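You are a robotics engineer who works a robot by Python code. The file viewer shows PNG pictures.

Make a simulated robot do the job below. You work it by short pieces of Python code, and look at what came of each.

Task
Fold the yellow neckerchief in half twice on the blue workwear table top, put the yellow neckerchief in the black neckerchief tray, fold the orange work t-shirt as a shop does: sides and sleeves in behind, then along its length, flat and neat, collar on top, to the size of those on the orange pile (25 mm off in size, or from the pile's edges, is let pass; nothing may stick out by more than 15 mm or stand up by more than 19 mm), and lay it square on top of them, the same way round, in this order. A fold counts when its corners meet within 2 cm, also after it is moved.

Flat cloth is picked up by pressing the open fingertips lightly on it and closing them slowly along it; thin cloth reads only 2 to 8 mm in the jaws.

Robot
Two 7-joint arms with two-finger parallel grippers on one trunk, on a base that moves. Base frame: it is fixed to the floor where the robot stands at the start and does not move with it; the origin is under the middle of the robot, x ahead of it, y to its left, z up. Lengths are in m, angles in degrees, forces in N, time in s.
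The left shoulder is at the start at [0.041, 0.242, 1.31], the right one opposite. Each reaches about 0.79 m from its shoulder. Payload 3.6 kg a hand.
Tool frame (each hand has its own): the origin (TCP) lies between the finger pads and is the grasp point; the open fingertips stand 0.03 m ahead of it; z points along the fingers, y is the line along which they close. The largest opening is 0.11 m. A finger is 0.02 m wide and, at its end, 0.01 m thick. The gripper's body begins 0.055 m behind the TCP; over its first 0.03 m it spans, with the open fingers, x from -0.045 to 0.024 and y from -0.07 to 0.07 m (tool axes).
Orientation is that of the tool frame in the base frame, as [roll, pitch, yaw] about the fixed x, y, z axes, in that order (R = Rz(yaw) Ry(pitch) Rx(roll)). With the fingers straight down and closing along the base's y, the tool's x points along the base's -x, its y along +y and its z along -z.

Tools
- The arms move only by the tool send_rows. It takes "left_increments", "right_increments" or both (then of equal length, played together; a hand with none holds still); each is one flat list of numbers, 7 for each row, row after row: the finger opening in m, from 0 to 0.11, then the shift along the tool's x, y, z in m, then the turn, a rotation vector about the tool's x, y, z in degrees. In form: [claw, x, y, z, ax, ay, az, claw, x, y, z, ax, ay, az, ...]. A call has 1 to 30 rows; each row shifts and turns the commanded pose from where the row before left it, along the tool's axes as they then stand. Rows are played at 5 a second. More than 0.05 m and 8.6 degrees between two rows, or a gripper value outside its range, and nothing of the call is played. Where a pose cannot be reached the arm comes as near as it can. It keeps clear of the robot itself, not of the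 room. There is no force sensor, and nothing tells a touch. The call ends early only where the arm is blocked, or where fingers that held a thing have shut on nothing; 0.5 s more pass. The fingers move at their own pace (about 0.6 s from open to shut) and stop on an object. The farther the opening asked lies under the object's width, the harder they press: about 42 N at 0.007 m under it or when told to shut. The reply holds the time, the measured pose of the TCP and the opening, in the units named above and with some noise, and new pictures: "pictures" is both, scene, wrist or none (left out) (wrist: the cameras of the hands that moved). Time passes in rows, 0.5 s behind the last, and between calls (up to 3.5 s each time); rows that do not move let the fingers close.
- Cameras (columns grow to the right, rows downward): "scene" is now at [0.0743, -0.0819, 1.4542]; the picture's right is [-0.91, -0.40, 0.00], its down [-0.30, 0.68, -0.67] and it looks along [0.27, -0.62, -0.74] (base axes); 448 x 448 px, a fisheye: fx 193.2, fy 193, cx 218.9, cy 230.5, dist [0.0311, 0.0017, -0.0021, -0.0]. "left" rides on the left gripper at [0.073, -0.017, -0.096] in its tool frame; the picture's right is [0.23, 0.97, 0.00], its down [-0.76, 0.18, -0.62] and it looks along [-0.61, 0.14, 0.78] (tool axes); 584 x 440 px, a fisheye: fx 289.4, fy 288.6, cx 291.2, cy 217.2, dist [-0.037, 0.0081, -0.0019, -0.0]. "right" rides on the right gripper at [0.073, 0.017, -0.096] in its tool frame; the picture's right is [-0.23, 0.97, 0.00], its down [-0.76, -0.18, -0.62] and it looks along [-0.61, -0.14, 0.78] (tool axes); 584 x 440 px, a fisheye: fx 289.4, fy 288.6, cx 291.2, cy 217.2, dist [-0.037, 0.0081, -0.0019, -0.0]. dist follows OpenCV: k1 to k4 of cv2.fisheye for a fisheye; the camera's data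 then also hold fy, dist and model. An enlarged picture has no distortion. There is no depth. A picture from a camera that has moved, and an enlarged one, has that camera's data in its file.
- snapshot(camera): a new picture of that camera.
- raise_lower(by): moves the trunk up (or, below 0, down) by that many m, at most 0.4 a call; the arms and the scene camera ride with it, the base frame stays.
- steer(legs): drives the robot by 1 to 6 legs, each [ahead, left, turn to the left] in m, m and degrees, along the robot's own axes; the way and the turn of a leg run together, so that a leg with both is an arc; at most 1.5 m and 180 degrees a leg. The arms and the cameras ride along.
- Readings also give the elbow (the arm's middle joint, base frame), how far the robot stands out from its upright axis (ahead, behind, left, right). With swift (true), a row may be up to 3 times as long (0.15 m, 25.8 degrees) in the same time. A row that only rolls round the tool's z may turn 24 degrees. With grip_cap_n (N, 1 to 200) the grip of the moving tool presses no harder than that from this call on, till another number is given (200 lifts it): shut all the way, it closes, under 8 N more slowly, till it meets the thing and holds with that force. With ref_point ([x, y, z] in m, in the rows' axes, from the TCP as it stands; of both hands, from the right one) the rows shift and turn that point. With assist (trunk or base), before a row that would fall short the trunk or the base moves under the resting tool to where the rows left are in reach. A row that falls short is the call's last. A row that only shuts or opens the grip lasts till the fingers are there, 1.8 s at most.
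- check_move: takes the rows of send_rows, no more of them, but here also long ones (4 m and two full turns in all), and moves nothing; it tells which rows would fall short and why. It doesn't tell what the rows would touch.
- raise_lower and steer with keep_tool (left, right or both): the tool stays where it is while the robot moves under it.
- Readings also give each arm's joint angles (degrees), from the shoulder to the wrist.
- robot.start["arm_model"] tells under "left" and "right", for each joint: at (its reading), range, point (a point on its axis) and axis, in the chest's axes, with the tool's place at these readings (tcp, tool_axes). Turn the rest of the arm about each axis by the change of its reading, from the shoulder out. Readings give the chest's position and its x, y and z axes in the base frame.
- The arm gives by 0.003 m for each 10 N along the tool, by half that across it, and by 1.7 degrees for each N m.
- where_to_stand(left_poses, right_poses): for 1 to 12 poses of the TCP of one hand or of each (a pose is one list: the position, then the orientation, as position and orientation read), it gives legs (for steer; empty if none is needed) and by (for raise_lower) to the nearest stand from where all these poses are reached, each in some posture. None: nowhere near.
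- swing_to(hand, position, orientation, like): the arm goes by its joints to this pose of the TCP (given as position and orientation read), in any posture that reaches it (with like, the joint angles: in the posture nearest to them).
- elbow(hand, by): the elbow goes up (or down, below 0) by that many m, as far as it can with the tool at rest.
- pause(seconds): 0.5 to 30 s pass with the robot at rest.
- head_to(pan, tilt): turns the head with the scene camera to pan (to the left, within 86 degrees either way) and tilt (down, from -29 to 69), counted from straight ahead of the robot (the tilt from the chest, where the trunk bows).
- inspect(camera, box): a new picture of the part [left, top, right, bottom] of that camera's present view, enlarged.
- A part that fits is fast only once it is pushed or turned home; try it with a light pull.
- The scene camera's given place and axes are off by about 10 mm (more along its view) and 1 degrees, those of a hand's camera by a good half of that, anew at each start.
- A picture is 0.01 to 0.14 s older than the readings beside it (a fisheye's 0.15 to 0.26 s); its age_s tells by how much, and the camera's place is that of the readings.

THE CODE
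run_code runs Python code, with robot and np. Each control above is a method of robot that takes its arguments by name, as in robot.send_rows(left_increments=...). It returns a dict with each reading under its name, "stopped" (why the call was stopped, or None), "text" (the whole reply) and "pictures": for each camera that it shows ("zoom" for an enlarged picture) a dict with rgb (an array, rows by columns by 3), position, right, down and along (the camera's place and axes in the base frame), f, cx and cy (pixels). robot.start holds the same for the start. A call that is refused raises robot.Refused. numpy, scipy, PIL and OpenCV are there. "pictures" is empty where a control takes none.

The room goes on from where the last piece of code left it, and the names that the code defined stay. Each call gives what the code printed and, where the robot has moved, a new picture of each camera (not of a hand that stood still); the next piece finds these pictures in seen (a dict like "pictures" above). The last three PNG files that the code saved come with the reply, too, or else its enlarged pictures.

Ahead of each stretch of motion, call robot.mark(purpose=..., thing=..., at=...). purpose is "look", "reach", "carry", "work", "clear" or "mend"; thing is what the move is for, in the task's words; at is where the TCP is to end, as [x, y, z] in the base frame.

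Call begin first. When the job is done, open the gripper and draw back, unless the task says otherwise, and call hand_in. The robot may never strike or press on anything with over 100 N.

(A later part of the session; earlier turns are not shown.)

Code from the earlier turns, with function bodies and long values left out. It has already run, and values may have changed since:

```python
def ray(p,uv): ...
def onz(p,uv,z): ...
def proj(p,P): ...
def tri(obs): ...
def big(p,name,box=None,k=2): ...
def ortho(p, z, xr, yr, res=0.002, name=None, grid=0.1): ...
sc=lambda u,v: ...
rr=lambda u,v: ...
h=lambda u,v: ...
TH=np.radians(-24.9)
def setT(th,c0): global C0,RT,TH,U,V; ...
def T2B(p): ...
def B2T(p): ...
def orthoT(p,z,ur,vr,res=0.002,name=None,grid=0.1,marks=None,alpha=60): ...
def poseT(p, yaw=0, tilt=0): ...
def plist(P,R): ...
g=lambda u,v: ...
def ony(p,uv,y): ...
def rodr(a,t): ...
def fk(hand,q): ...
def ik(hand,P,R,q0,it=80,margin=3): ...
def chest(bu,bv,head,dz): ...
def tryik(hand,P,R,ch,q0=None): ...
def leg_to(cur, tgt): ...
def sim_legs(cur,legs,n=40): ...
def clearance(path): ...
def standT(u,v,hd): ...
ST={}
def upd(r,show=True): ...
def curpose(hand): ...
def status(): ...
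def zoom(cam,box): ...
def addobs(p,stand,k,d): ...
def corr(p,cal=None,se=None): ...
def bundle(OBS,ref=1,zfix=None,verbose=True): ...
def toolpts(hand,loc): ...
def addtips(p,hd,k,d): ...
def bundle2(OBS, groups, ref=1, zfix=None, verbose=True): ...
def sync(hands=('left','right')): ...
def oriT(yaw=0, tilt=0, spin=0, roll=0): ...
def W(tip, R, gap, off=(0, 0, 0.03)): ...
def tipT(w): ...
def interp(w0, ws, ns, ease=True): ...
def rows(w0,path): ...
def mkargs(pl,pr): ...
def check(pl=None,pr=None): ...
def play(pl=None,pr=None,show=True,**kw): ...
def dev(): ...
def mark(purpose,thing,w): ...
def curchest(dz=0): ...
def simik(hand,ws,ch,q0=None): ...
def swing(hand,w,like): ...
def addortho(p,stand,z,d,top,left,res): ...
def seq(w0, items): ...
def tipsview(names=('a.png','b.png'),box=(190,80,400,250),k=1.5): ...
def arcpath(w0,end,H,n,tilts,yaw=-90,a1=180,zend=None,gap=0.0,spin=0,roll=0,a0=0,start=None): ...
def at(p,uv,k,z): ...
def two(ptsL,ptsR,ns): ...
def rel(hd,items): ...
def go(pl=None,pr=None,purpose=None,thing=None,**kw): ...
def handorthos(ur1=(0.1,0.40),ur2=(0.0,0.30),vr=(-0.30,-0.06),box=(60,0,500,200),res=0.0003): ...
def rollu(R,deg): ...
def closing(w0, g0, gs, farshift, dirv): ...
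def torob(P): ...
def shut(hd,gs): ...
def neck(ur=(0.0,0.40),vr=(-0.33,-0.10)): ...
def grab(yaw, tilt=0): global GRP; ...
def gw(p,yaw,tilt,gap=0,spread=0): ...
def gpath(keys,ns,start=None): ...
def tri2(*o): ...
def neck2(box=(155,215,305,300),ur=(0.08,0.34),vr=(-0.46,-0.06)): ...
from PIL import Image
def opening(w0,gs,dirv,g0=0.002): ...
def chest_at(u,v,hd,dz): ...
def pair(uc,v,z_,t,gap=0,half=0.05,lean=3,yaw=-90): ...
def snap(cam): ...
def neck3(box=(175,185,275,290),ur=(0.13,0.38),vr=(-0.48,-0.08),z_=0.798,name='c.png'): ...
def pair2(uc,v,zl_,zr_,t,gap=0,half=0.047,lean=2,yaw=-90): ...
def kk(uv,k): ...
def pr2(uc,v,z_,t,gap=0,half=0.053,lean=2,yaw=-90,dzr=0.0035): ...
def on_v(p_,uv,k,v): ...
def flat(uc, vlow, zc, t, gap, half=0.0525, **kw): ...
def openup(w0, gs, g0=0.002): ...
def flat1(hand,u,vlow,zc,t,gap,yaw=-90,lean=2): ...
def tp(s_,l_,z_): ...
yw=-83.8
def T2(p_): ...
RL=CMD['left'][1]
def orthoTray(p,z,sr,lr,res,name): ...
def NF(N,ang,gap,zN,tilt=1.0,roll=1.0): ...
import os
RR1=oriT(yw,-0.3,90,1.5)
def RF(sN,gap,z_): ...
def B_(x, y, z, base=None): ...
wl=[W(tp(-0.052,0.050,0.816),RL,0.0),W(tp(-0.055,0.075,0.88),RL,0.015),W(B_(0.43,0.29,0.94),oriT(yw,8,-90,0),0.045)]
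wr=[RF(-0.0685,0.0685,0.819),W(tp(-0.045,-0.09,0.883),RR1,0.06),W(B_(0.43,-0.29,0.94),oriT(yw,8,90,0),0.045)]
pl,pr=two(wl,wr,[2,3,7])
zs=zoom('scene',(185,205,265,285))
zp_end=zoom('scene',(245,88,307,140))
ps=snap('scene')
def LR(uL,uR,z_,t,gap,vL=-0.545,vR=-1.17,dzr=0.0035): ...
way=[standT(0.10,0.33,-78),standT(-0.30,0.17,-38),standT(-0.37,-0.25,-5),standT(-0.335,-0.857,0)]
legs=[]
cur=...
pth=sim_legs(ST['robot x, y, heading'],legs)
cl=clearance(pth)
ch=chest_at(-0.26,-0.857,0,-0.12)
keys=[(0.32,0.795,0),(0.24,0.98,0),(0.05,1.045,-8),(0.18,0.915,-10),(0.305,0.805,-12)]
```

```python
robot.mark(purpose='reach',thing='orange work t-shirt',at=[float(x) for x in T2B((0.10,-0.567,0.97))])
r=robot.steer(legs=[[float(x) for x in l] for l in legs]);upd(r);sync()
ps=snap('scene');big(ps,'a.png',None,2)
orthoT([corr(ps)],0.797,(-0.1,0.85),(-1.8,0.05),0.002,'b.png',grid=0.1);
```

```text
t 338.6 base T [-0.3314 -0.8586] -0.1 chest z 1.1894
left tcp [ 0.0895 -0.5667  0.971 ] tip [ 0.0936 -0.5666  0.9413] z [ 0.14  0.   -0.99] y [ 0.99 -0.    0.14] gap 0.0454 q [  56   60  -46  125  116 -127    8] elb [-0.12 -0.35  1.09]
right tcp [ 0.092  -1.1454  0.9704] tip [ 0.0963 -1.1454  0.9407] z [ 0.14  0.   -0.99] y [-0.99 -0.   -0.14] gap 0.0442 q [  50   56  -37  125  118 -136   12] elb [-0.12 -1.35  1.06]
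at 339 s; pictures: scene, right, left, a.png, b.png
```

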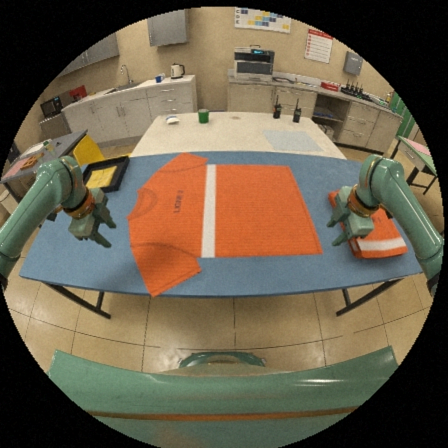

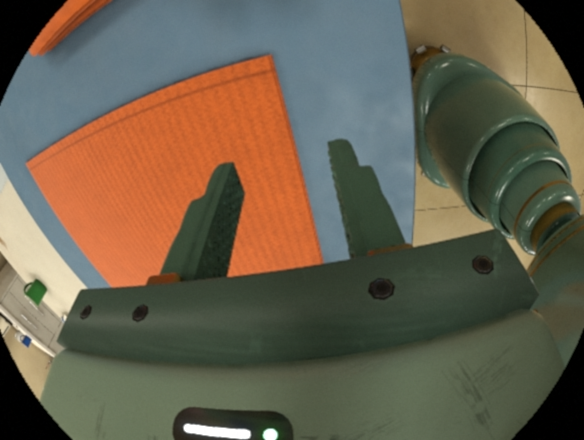

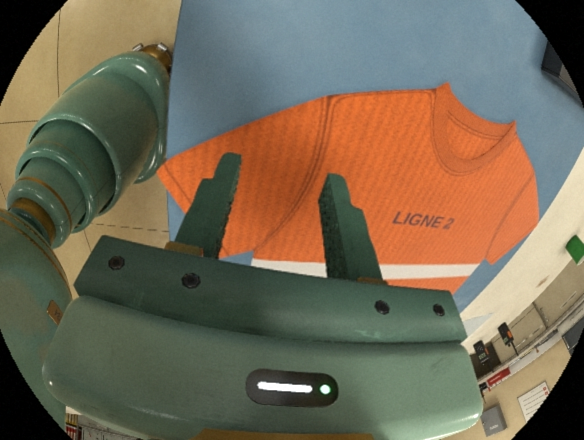

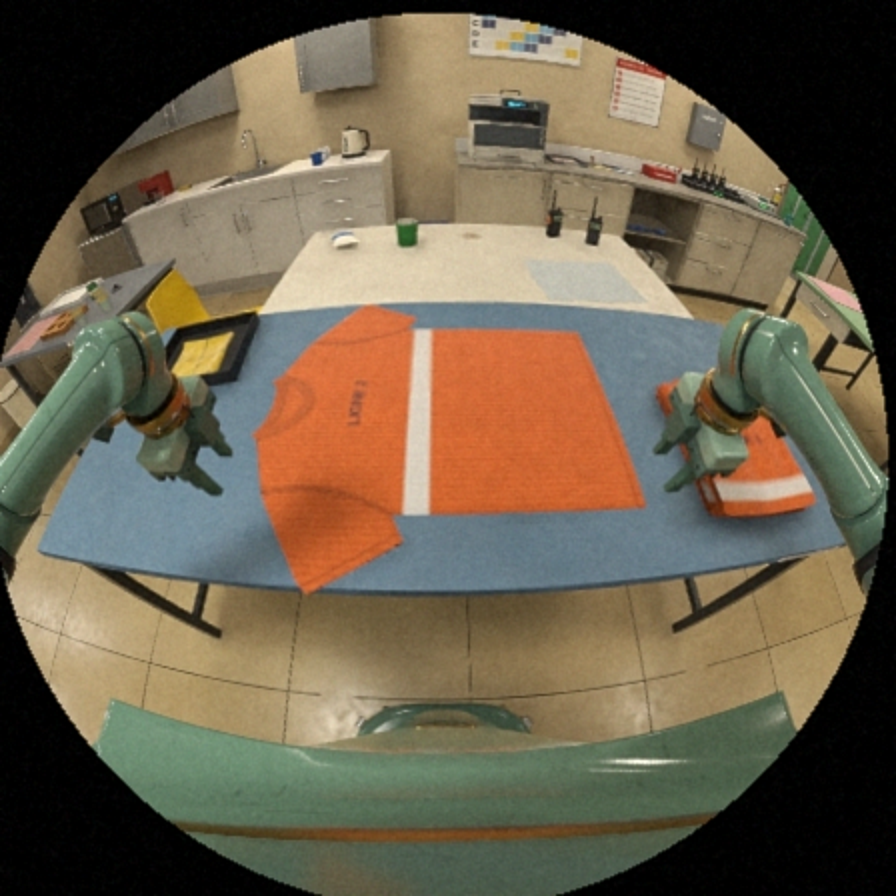

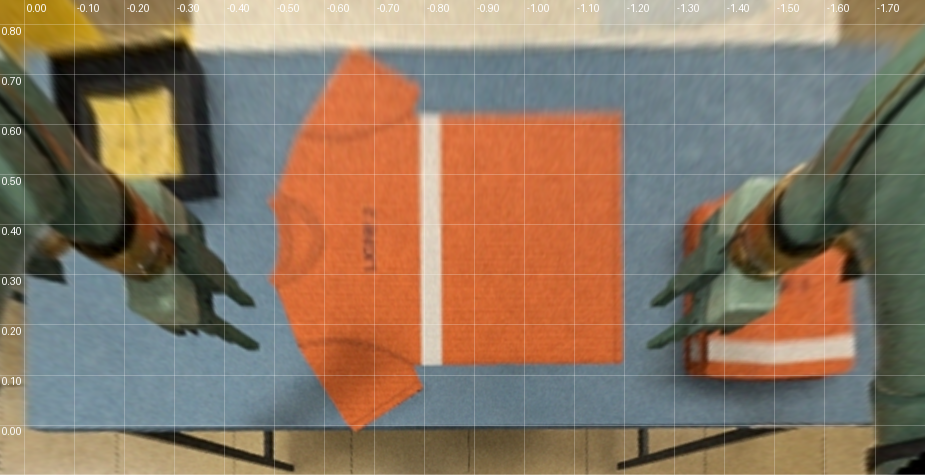

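```python
z1=zoom('scene',(115,145,225,305));z2=zoom('scene',(200,150,335,275))
orthoT([corr(z2),corr(z1)],0.797,(-0.05,0.80),(-1.25,-0.42),0.001,'a.png',grid=0.05,alpha=40)
zp=zoom('scene',(320,180,415,270));big(zp,'b.png',None,2)
wl_=snap('left');wr_=snap('right')
iL=orthoT([corr(wl_)],0.797,(-0.05,0.65),(-0.87,-0.42),0.001,'x.png',grid=0.05,alpha=40)
iR=orthoT([corr(wr_)],0.801,(-0.05,0.65),(-1.42,-0.97),0.001,'y.png',grid=0.05,alpha=40)
I=Image.new('RGB',(905,700));I.paste(Image.open('x.png'),(0,0));I.paste(Image.open('y.png'),(455,0));I.save('c.png')
```

```text
at 339 s; pictures: x.png, y.png, c.png
```

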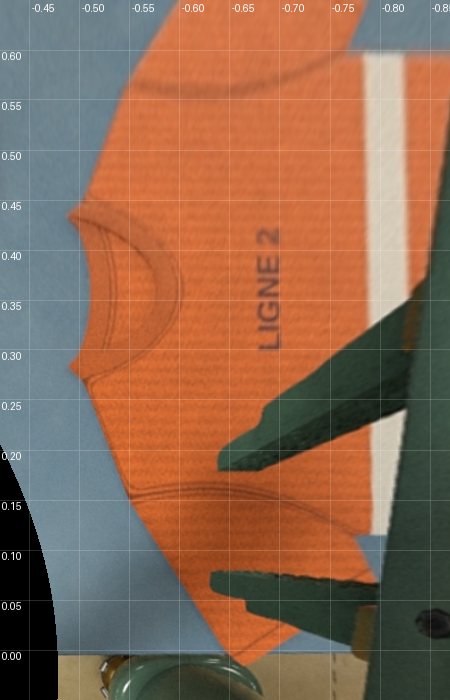

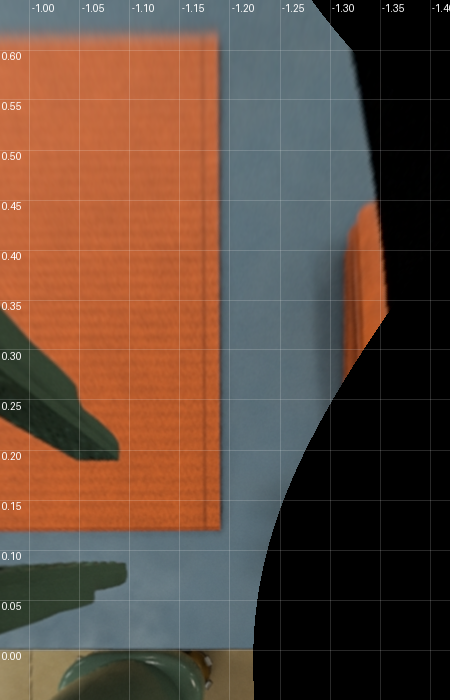

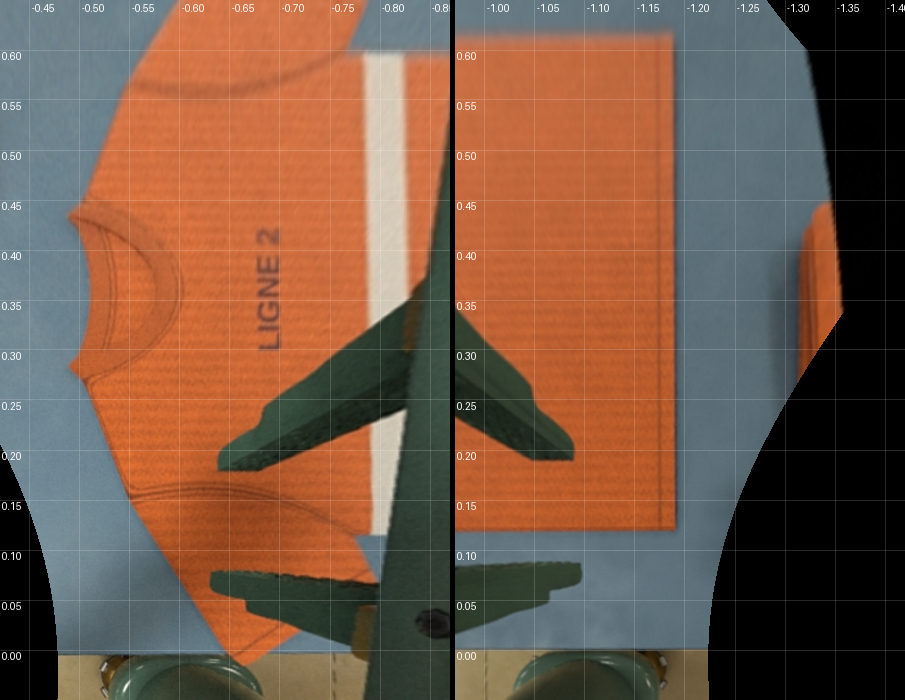

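View a.png

```text
The path a.png is not an absolute path, it should start with `/`. Maybe you meant /a.png?
```

```python
orthoT([corr(z2),corr(z1)],0.797,(-0.05,0.80),(-1.25,-0.42),0.001,'a.png',grid=0.05,alpha=40)
big(zp,'b.png',None,2)
zw=zoom('right',(10,0,130,90));big(zw,'c.png',None,1.2)
```

```text
at 339 s; pictures: a.png, b.png, c.png
```

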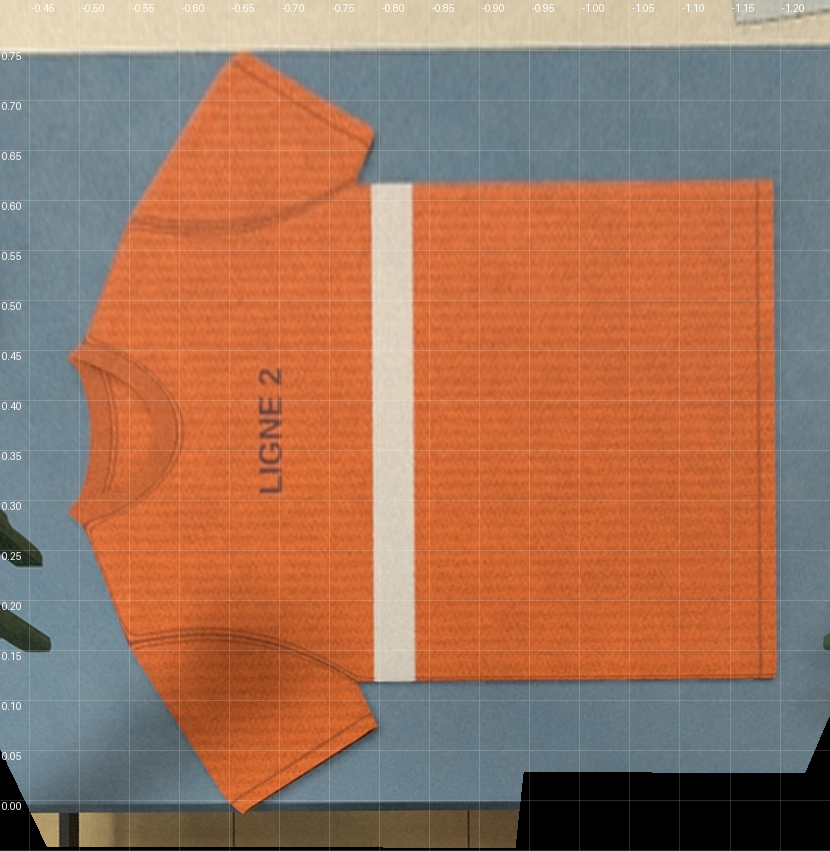

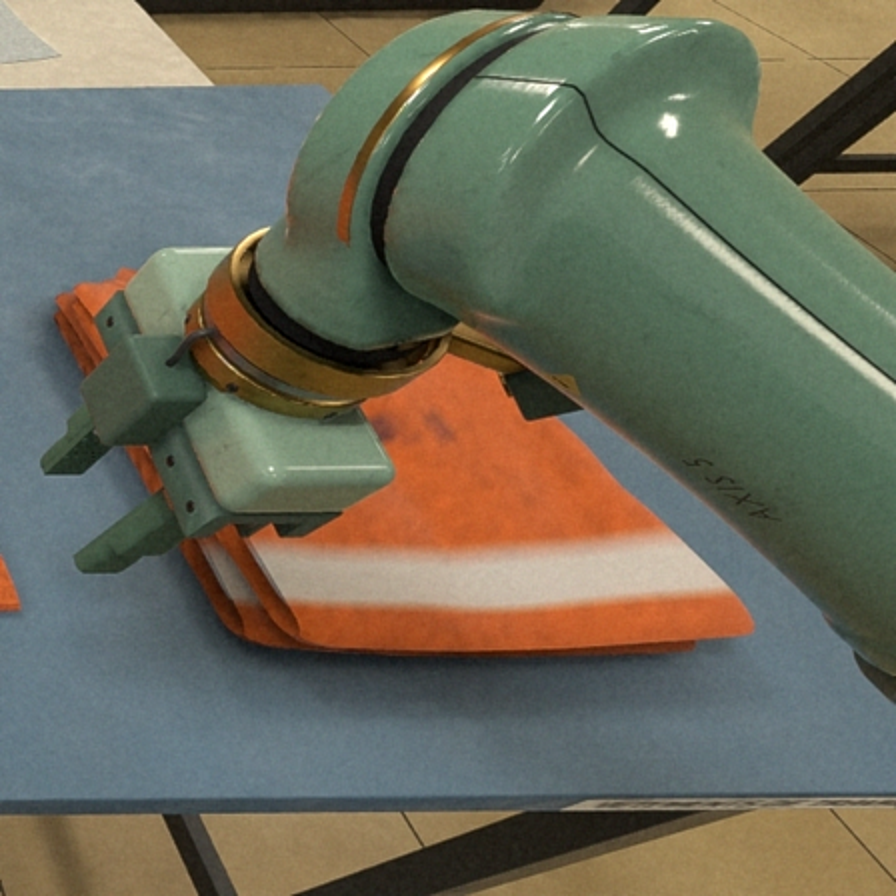

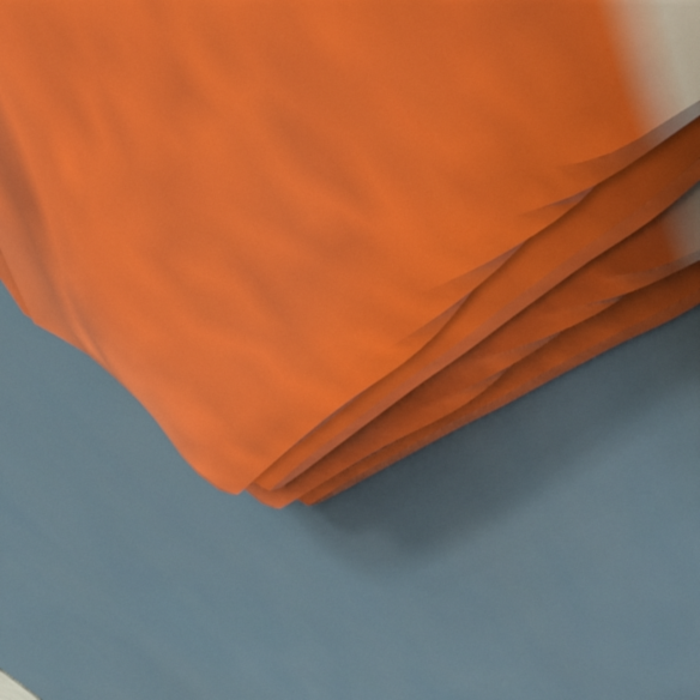

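```python
for nm,a_,b_ in [('top near-right',(754,630),(622,438)),('top near-left',(303,641),(697,578)),('bot near-left',(243,636),(672,622)),('top far-left',(74,288),(190,568)),('top left neck',(125,268),(128,556)),
    ('stripe near edge, left',(293,601),(664,567)),('stripe far edge, left',(257,546),(590,566)),('stripe near, right',(728,592),(598,427)),('stripe far, right',(668,530),(528,424))]:
    print(nm,tri2((zp,a_,2),(zp_end,b_,2)))
for z_ in (0.80,0.805,0.81): print(z_,'bot near-right',at(zp,(695,648),2,z_).round(3),'bot near-left',at(zp,(245,640),2,z_).round(3))
for z_ in (0.825,0.83,0.835,0.84): print(z_,'top near-right',at(zp,(754,630),2,z_).round(3),'top near-left',at(zp,(303,641),2,z_).round(3),'neck',at(zp_end,(128,556),2,z_).round(3),at(zp_end,(115,474),2,z_).round(3))
orthoT([corr(zp)],0.835,(0.0,0.5),(-1.7,-1.22),0.0007,'a.png',grid=0.05,alpha=40);
orthoT([corr(zp_end)],0.835,(0.0,0.5),(-1.7,-1.22),0.0007,'b.png',grid=0.05,alpha=40);Image.new('RGB',(8,8)).save('c.png')
```

```text
top near-right (array([ 0.0868, -1.5962,  0.8275]), array([0.0029, 0.0029]))
top near-left (array([ 0.0834, -1.3324,  0.8277]), array([0.0002, 0.0002]))
bot near-left (array([ 0.0956, -1.3145,  0.8098]), array([0.0007, 0.0007]))
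top far-left (array([ 0.3985, -1.3205,  0.829 ]), array([0.0004, 0.0003]))
top left neck (array([ 0.4353, -1.3825,  0.8161]), array([0.0018, 0.0018]))
stripe near edge, left (array([ 0.1059, -1.3336,  0.8338]), array([0.001, 0.001]))
stripe far edge, left (array([ 0.149 , -1.3371,  0.8308]), array([0.0004, 0.0004]))
stripe near, right (array([ 0.1075, -1.5886,  0.8361]), array([0.0032, 0.0032]))
stripe far, right (array([ 0.1545, -1.5921,  0.8349]), array([0.002, 0.002]))
0.8 bot near-right [ 0.092 -1.597  0.8  ] bot near-left [ 0.099 -1.324  0.8  ]
0.805 bot near-right [ 0.09  -1.589  0.805] bot near-left [ 0.096 -1.319  0.805]
0.81 bot near-right [ 0.087 -1.582  0.81 ] bot near-left [ 0.093 -1.315  0.81 ]
0.825 top near-right [ 0.091 -1.605  0.825] top near-left [ 0.085 -1.335  0.825] neck [ 0.437 -1.35   0.825] [ 0.443 -1.499  0.825]
0.83 top near-right [ 0.088 -1.597  0.83 ] top near-left [ 0.082 -1.33   0.83 ] neck [ 0.438 -1.335  0.83 ] [ 0.444 -1.482  0.83 ]
0.835 top near-right [ 0.086 -1.589  0.835] top near-left [ 0.08  -1.325  0.835] neck [ 0.439 -1.32   0.835] [ 0.445 -1.466  0.835]
0.84 top near-right [ 0.083 -1.581  0.84 ] top near-left [ 0.077 -1.32   0.84 ] neck [ 0.44  -1.305  0.84 ] [ 0.446 -1.449  0.84 ]
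at 339 s; pictures: a.png, b.png, c.png
```

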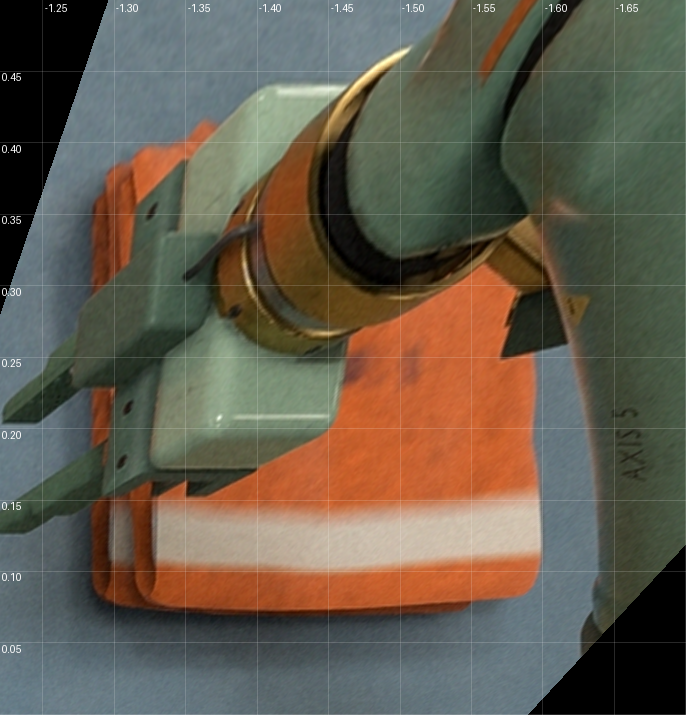

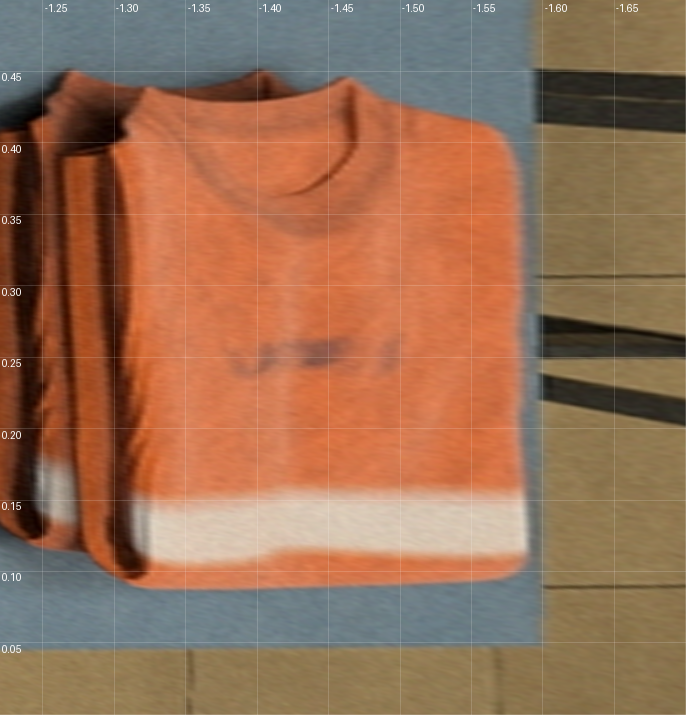

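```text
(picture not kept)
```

```python
VL,VR=-0.551,-1.163
def LR(uL,uR,z_,t,gap,vL=None,vR=None,dzr=0.0035):
    return W((uL,VL if vL is None else vL,z_),oriT(0,t,-90,0),gap),W((uR,VR if vR is None else vR,z_+dzr),oriT(0,t,90,0),gap)
def path2(keys,ns): 
    ws=[LR(*k) for k in keys];return two([w[0] for w in ws],[w[1] for w in ws],ns)
pl,pr=path2([(0.21,0.22,0.865,2,0.05),(0.2275,0.238,0.812,0,0.05)],[5,4])
r=go(pl,pr,'reach','orange work t-shirt')
wl_=snap('left');wr_=snap('right')
iL=orthoT([corr(wl_)],0.797,(0.08,0.48),(-0.68,-0.45),0.0005,'x.png',grid=0.02,alpha=40)
iR=orthoT([corr(wr_)],0.801,(0.08,0.48),(-1.26,-1.03),0.0005,'y.png',grid=0.02,alpha=40)
I=Image.new('RGB',(925,800));I.paste(Image.open('x.png'),(0,0));I.paste(Image.open('y.png'),(465,0));I.save('c.png');os.remove('x.png');os.remove('y.png')
```

```text
NOTE ["left joints allow a turn about the tool's z of: [140.0, -200.0]", "right joints allow a turn about the tool's z of: [200.0, -140.0]"]
t 340.9 base T [-0.3314 -0.8586] -0.1 chest z 1.1893
left tcp [ 0.2268 -0.5508  0.8414] tip [ 0.2268 -0.5509  0.8114] z [ 0. -0. -1.] y [1. 0. 0.] gap 0.0484 q [  56   34  -45   73   92 -117  -27] elb [-0.05 -0.46  1.02]
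right tcp [ 0.2375 -1.1631  0.8448] tip [ 0.2377 -1.163   0.8148] z [ 0.01  0.   -1.  ] y [-1.    0.   -0.01] gap 0.0503 q [  53   28  -33   70   86 -124  -29] elb [-0.04 -1.23  1.  ]
 dev left [-0.7  0.1 -0.6] [-0.2 -0.1  0. ]
 dev right [-0.3 -0.  -0.7] [ 0.2 -0.3 -0.2]
at 341 s; pictures: scene, right, left, c.png
```

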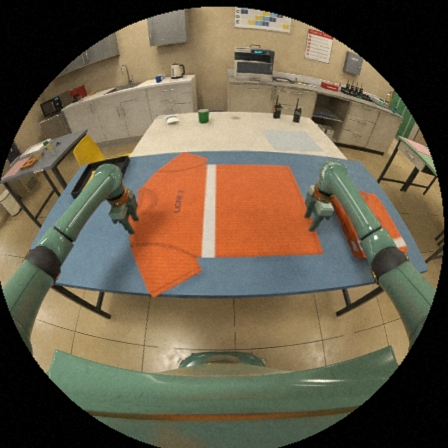

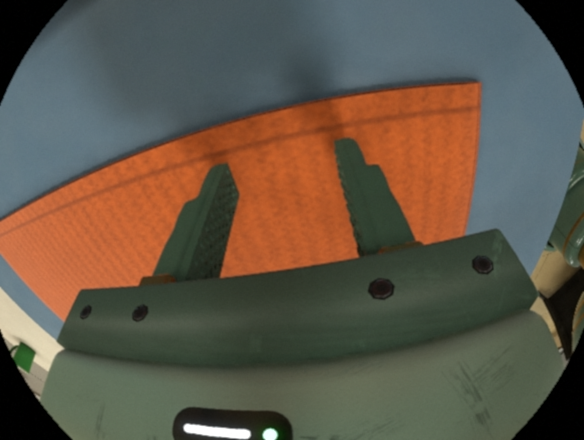

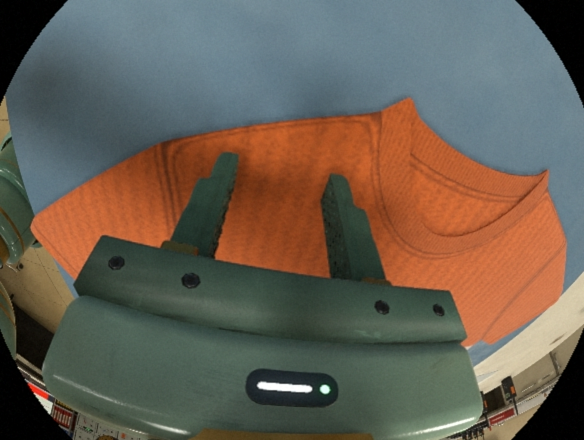

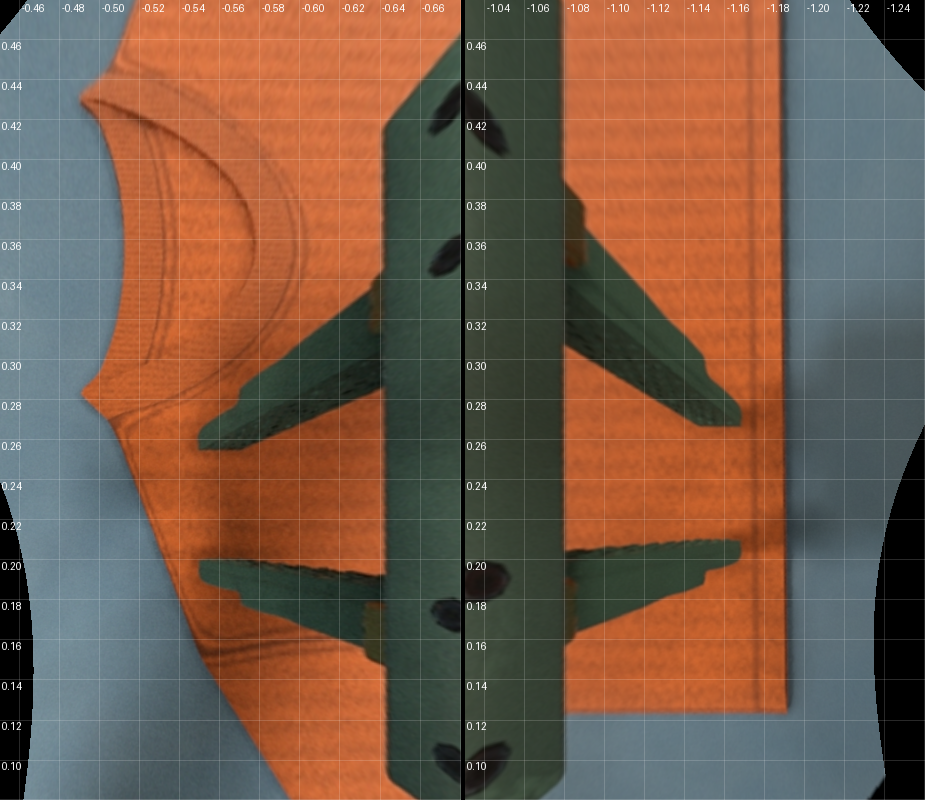

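```python
UL,UR=0.2228,0.2415
pl,pr=path2([(UL,UR,0.802,0,0.05),(UL,UR,0.7935,0,0.05)],[2,3])
r=go(pl,pr,'reach','orange work t-shirt')
```

```text
NOTE ["left joints allow a turn about the tool's z of: [140.0, -200.0]", "right joints allow a turn about the tool's z of: [270.0, -140.0]"]
t 342.0 base T [-0.3314 -0.8586] -0.1 chest z 1.1898
left tcp [ 0.2225 -0.551   0.8276] tip [ 0.2226 -0.5512  0.7976] z [ 0.01 -0.01 -1.  ] y [1.   0.   0.01] gap 0.0484 q [  55   34  -45   72   90 -115  -29] elb [-0.05 -0.46  1.02]
right tcp [ 0.2414 -1.1634  0.832 ] tip [ 0.2415 -1.1634  0.802 ] z [ 0.  0. -1.] y [-1.  0. -0.] gap 0.0503 q [  54   27  -33   66   83 -121  -33] elb [-0.04 -1.22  1.  ]
 dev left [-0.2 -0.2  4.1] [-0.3 -0.3  0. ]
 dev right [-0.  -0.4  5. ] [ 0.1 -0.2 -0.2]
at 342 s; pictures: scene, right, left
```

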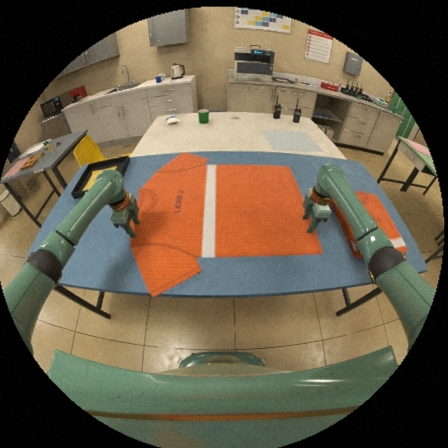

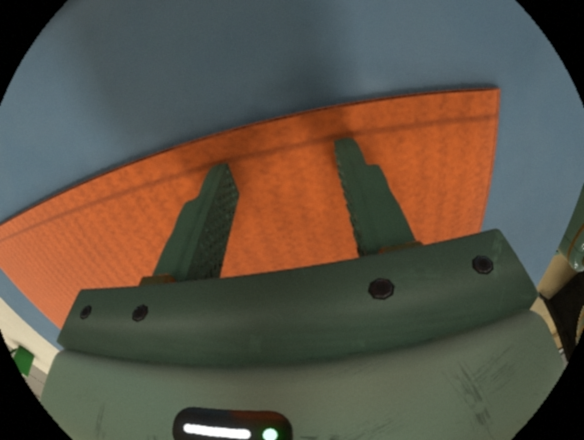

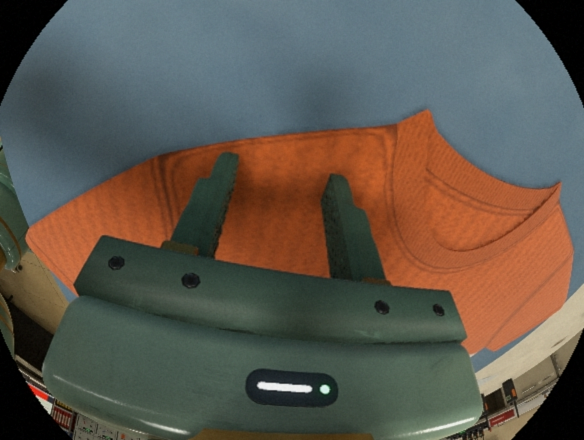

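```python
def LR(uL,uR,z_,t,gap,vL=None,vR=None,dzr=0.0044):
    return W((uL,VL if vL is None else vL,z_),oriT(0,t,-90,0),gap),W((uR,VR if vR is None else vR,z_+dzr),oriT(0,t,90,0),gap)
gs=[0.045,0.04,0.035,0.03,0.025,0.02,0.015,0.01,0.005,0.0,0.0]
ws=[LR(UL,UR,0.7938,0,g_) for g_ in gs]
r=go([w[0] for w in ws],[w[1] for w in ws],'reach','orange work t-shirt')
zl,zr=tipsview(box=(170,70,420,270))
z1=zoom('scene',(110,140,340,310));big(z1,'c.png',None,2)
```

```text
NOTE ["left joints allow a turn about the tool's z of: [140.0, -200.0]", "right joints allow a turn about the tool's z of: [270.0, -140.0]"]
t 345.6 base T [-0.3314 -0.8586] -0.1 chest z 1.1895
left tcp [ 0.2224 -0.5514  0.8277] tip [ 0.2227 -0.5515  0.7977] z [ 0.01 -0.   -1.  ] y [ 1.   -0.    0.01] gap 0.0036 q [  55   34  -45   73   90 -115  -29] elb [-0.05 -0.46  1.02]
right tcp [ 0.2414 -1.1628  0.8322] tip [ 0.2416 -1.1628  0.8022] z [ 0.01  0.   -1.  ] y [-1.   -0.   -0.01] gap 0.0032 q [  54   27  -33   67   83 -121  -33] elb [-0.04 -1.22  1.  ]
 dev left [-0.1 -0.5  3.9] [-0.1 -0.5 -0.2]
 dev right [0.1 0.2 4. ] [ 0.  -0.4  0.2]
at 346 s; pictures: scene, right, left, a.png, b.png, c.png
```

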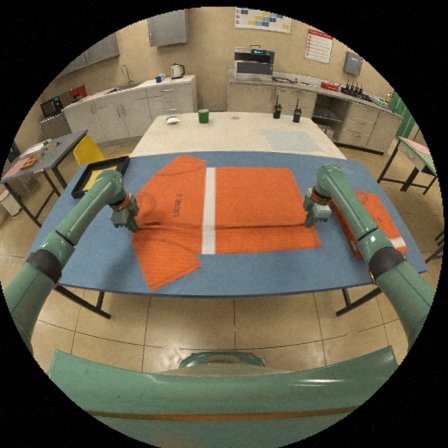

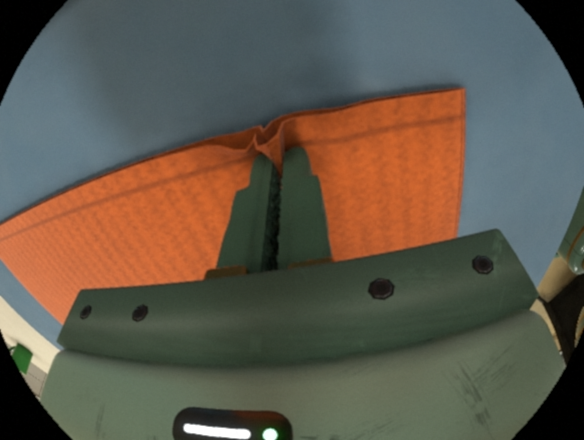

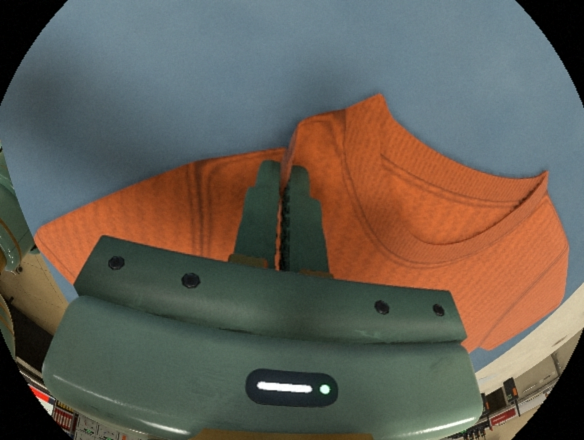

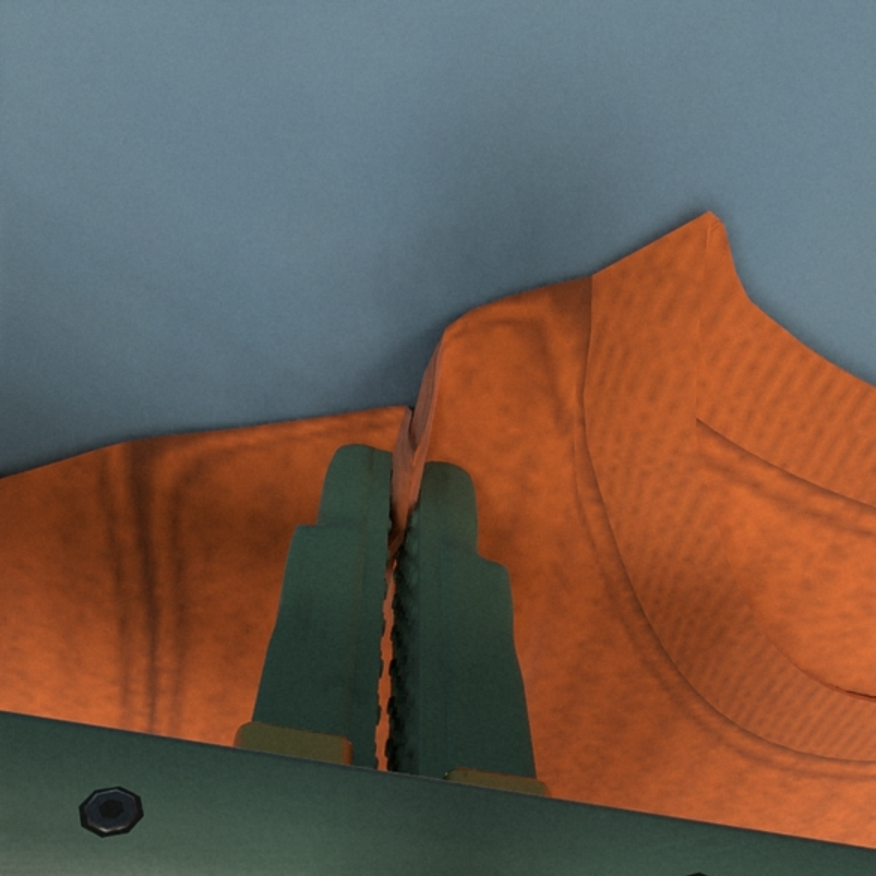

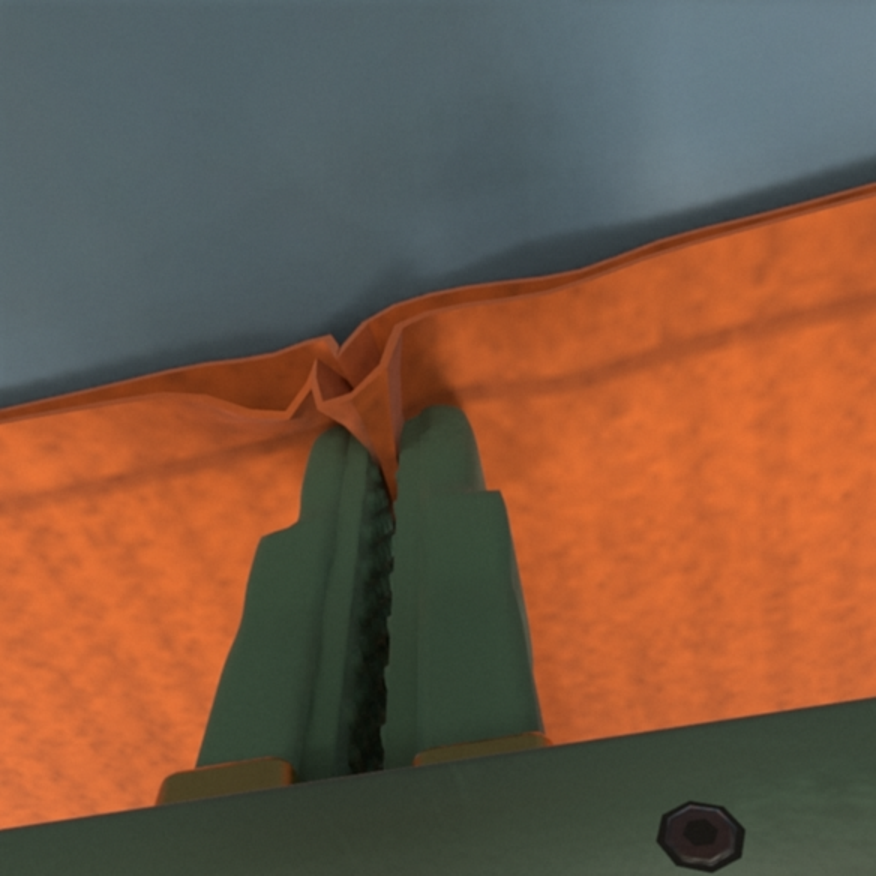

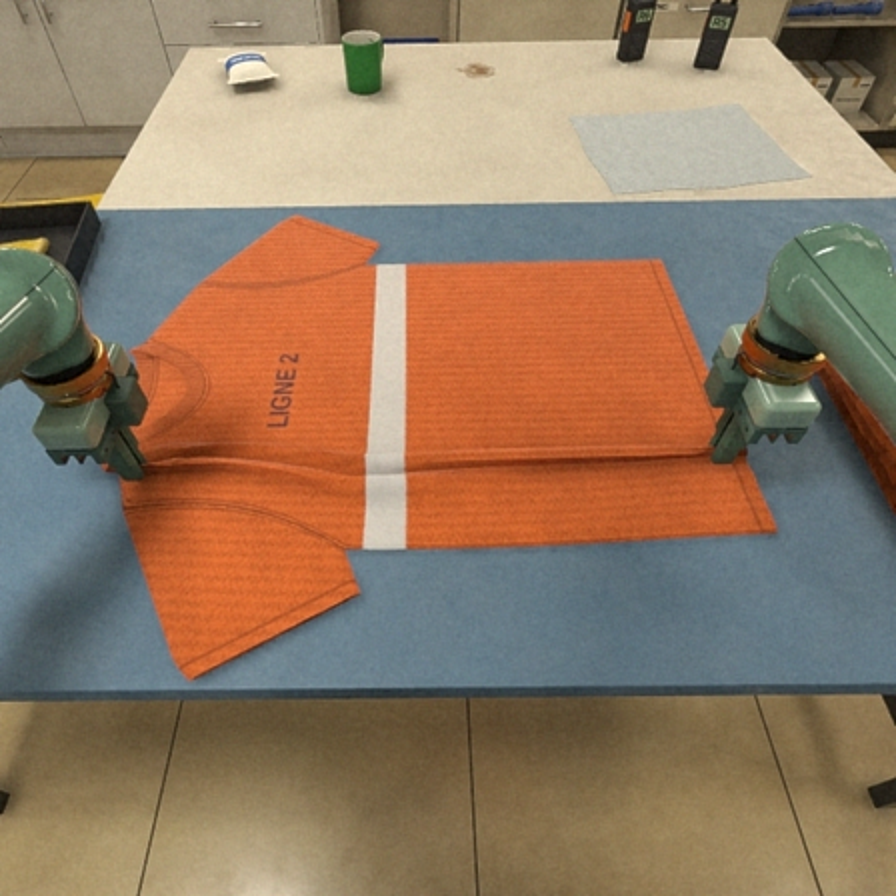

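```python
DU=UR-UL
def K(u,z_,t,gap=0,**kw): return (u,u+DU,z_,t,gap)
pl,pr=path2([K(0.226,0.815,0),K(0.25,0.89,3)],[2,4])
r=go(pl,pr,'work','orange work t-shirt')
zl,zr=tipsview(box=(100,30,480,270))
z1=zoom('scene',(100,130,350,310));big(z1,'c.png',None,2)
```

```text
NOTE ["left joints allow a turn about the tool's z of: [150.0, -190.0]", "right joints allow a turn about the tool's z of: [190.0, -150.0]"]
t 347.3 base T [-0.3314 -0.8586] -0.1 chest z 1.19
left tcp [ 0.2475 -0.5511  0.9203] tip [ 0.2492 -0.5512  0.8903] z [ 0.05 -0.   -1.  ] y [ 1.   -0.    0.05] gap 0.0036 q [  64   35  -44   76  100 -127  -20] elb [-0.03 -0.45  1.05]
right tcp [ 0.2672 -1.1632  0.9245] tip [ 0.2688 -1.1632  0.8945] z [ 0.05  0.   -1.  ] y [-1.   -0.   -0.05] gap 0.0032 q [  62   27  -32   69   93 -135  -23] elb [-0.02 -1.23  1.04]
 dev left [-0.8 -0.2  0.3] [-0.1 -0.1 -0.1]
 dev right [ 0.1 -0.2  0.1] [-0.   0.   0.1]
at 348 s; pictures: scene, right, left, a.png, b.png, c.png
```

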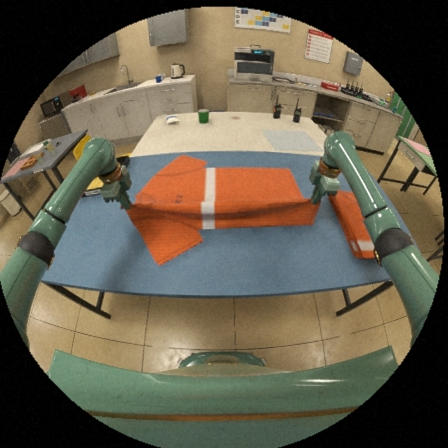

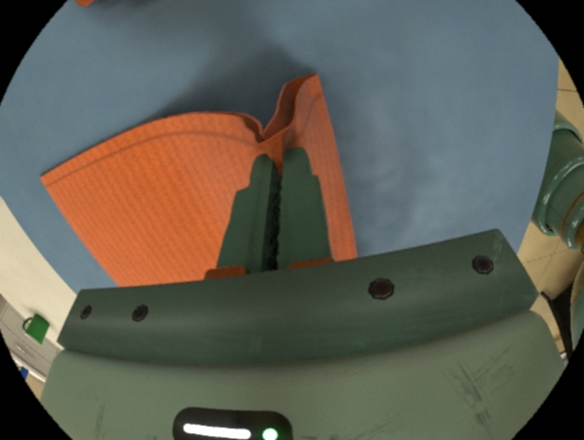

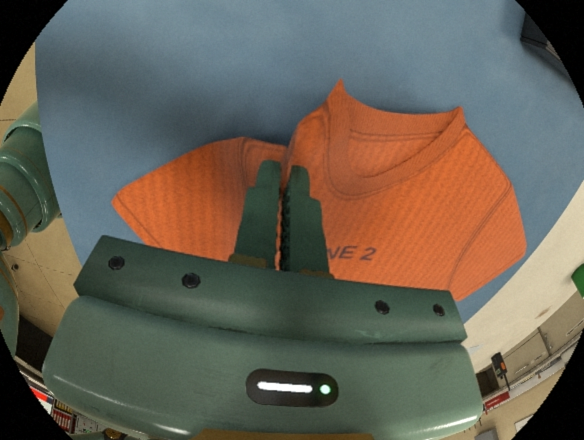

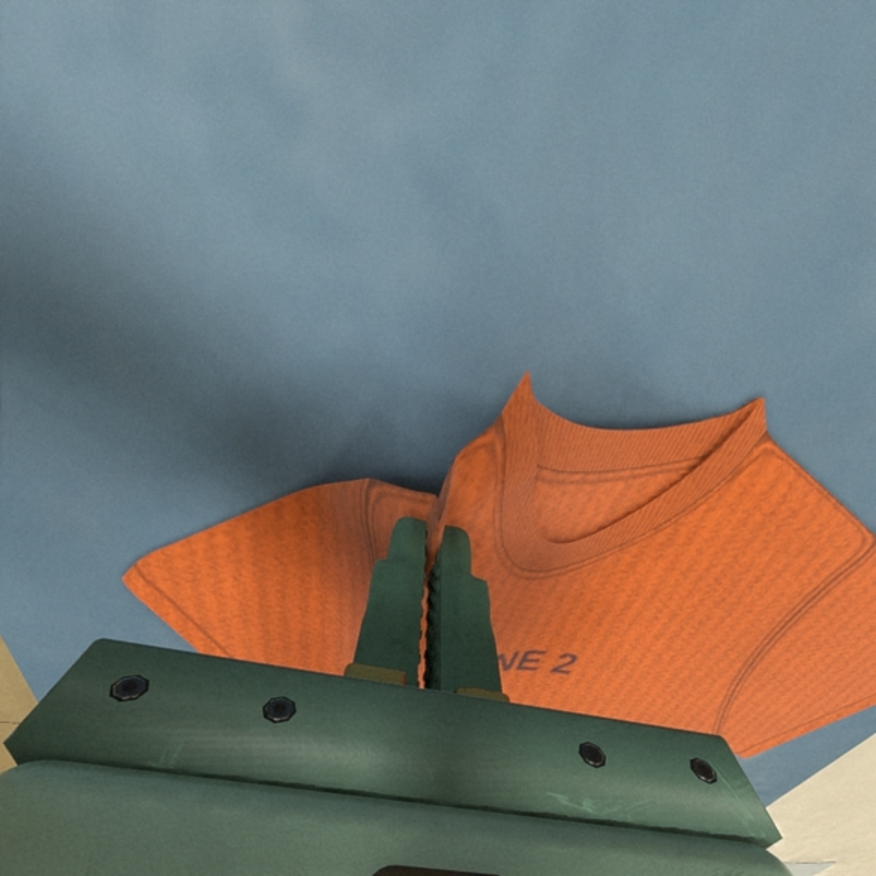

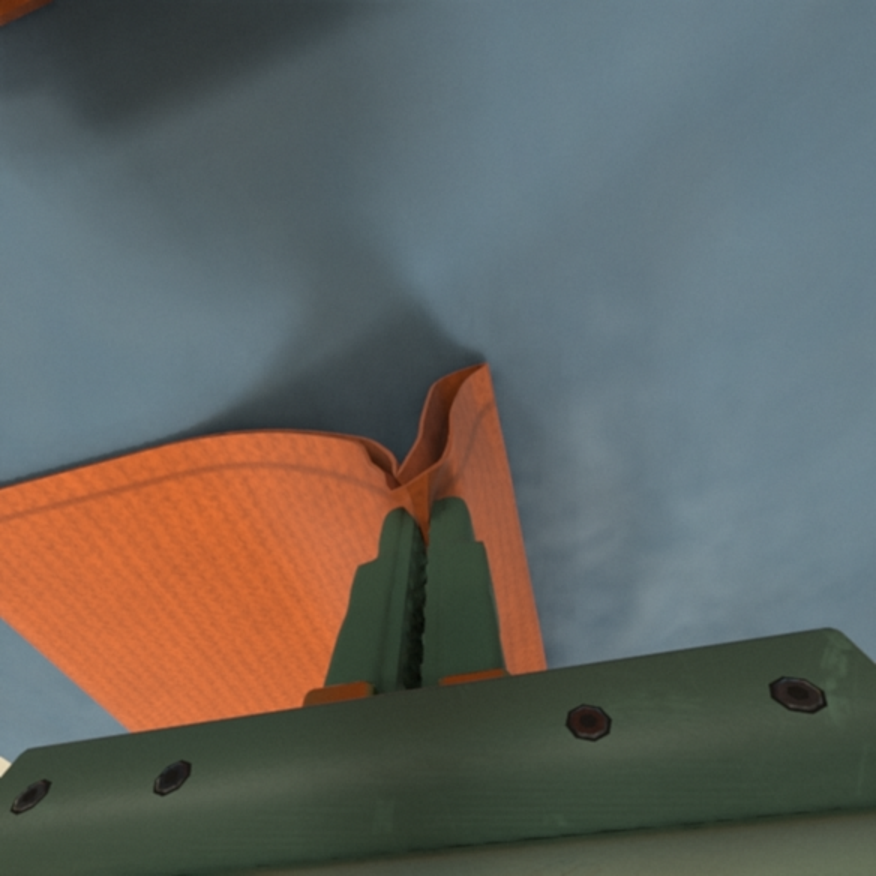

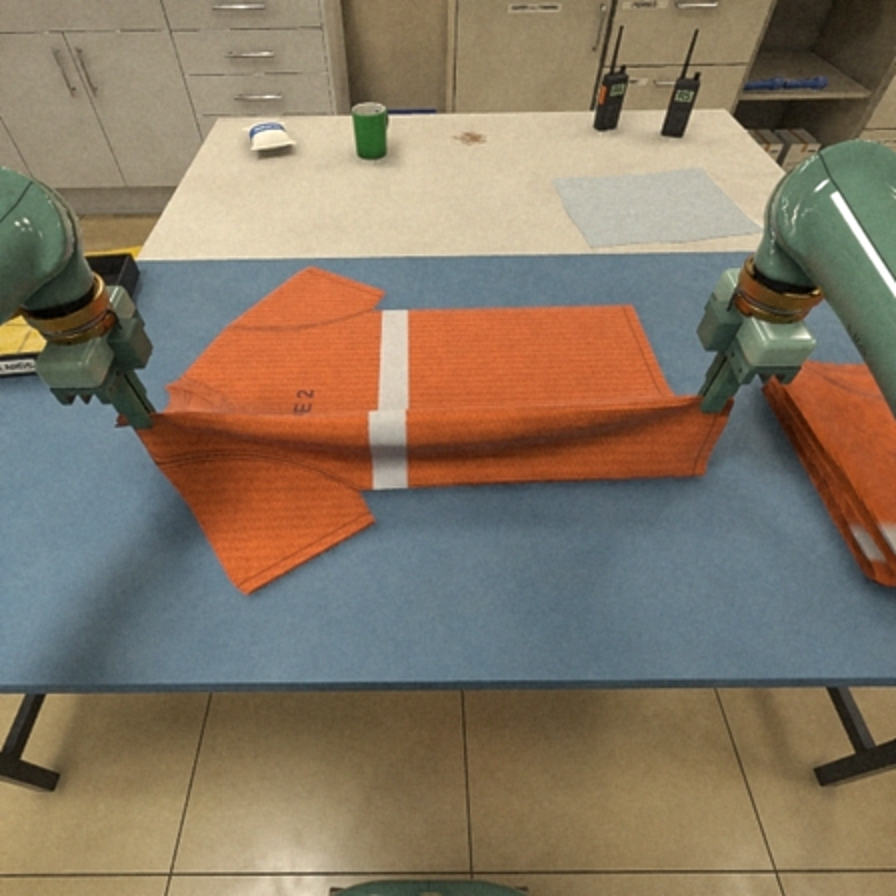

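```python
VL,VR=-0.549,-1.165
pl,pr=path2([K(0.30,0.99,6),K(0.335,1.055,8)],[5,5])
r=go(pl,pr,'work','orange work t-shirt')
zl,zr=tipsview(box=(100,30,480,270))
z1=zoom('scene',(100,100,350,290));big(z1,'c.png',None,2)
```

```text
NOTE ["left joints allow a turn about the tool's z of: [140.0, -200.0]", "right joints allow a turn about the tool's z of: [210.0, -130.0]"]
t 350.8 base T [-0.3314 -0.8586] -0.1 chest z 1.1899
left tcp [ 0.3304 -0.5498  1.0845] tip [ 0.3346 -0.5498  1.0548] z [ 0.14  0.   -0.99] y [0.99 0.   0.14] gap 0.0035 q [  92   22  -44   45  101 -135  -28] elb [ 0.03 -0.51  1.17]
right tcp [ 0.3499 -1.1659  1.0885] tip [ 0.3541 -1.1658  1.0588] z [ 0.14  0.   -0.99] y [-0.99 -0.   -0.14] gap 0.0032 q [  95   15  -34   29   84 -129  -41] elb [ 0.04 -1.16  1.2 ]
 dev left [-0.4 -0.8 -0.2] [-0.   0.   0.2]
 dev right [ 0.4 -0.8 -0.6] [0.1 0.  0.1]
at 352 s; pictures: scene, right, left, a.png, b.png, c.png
```

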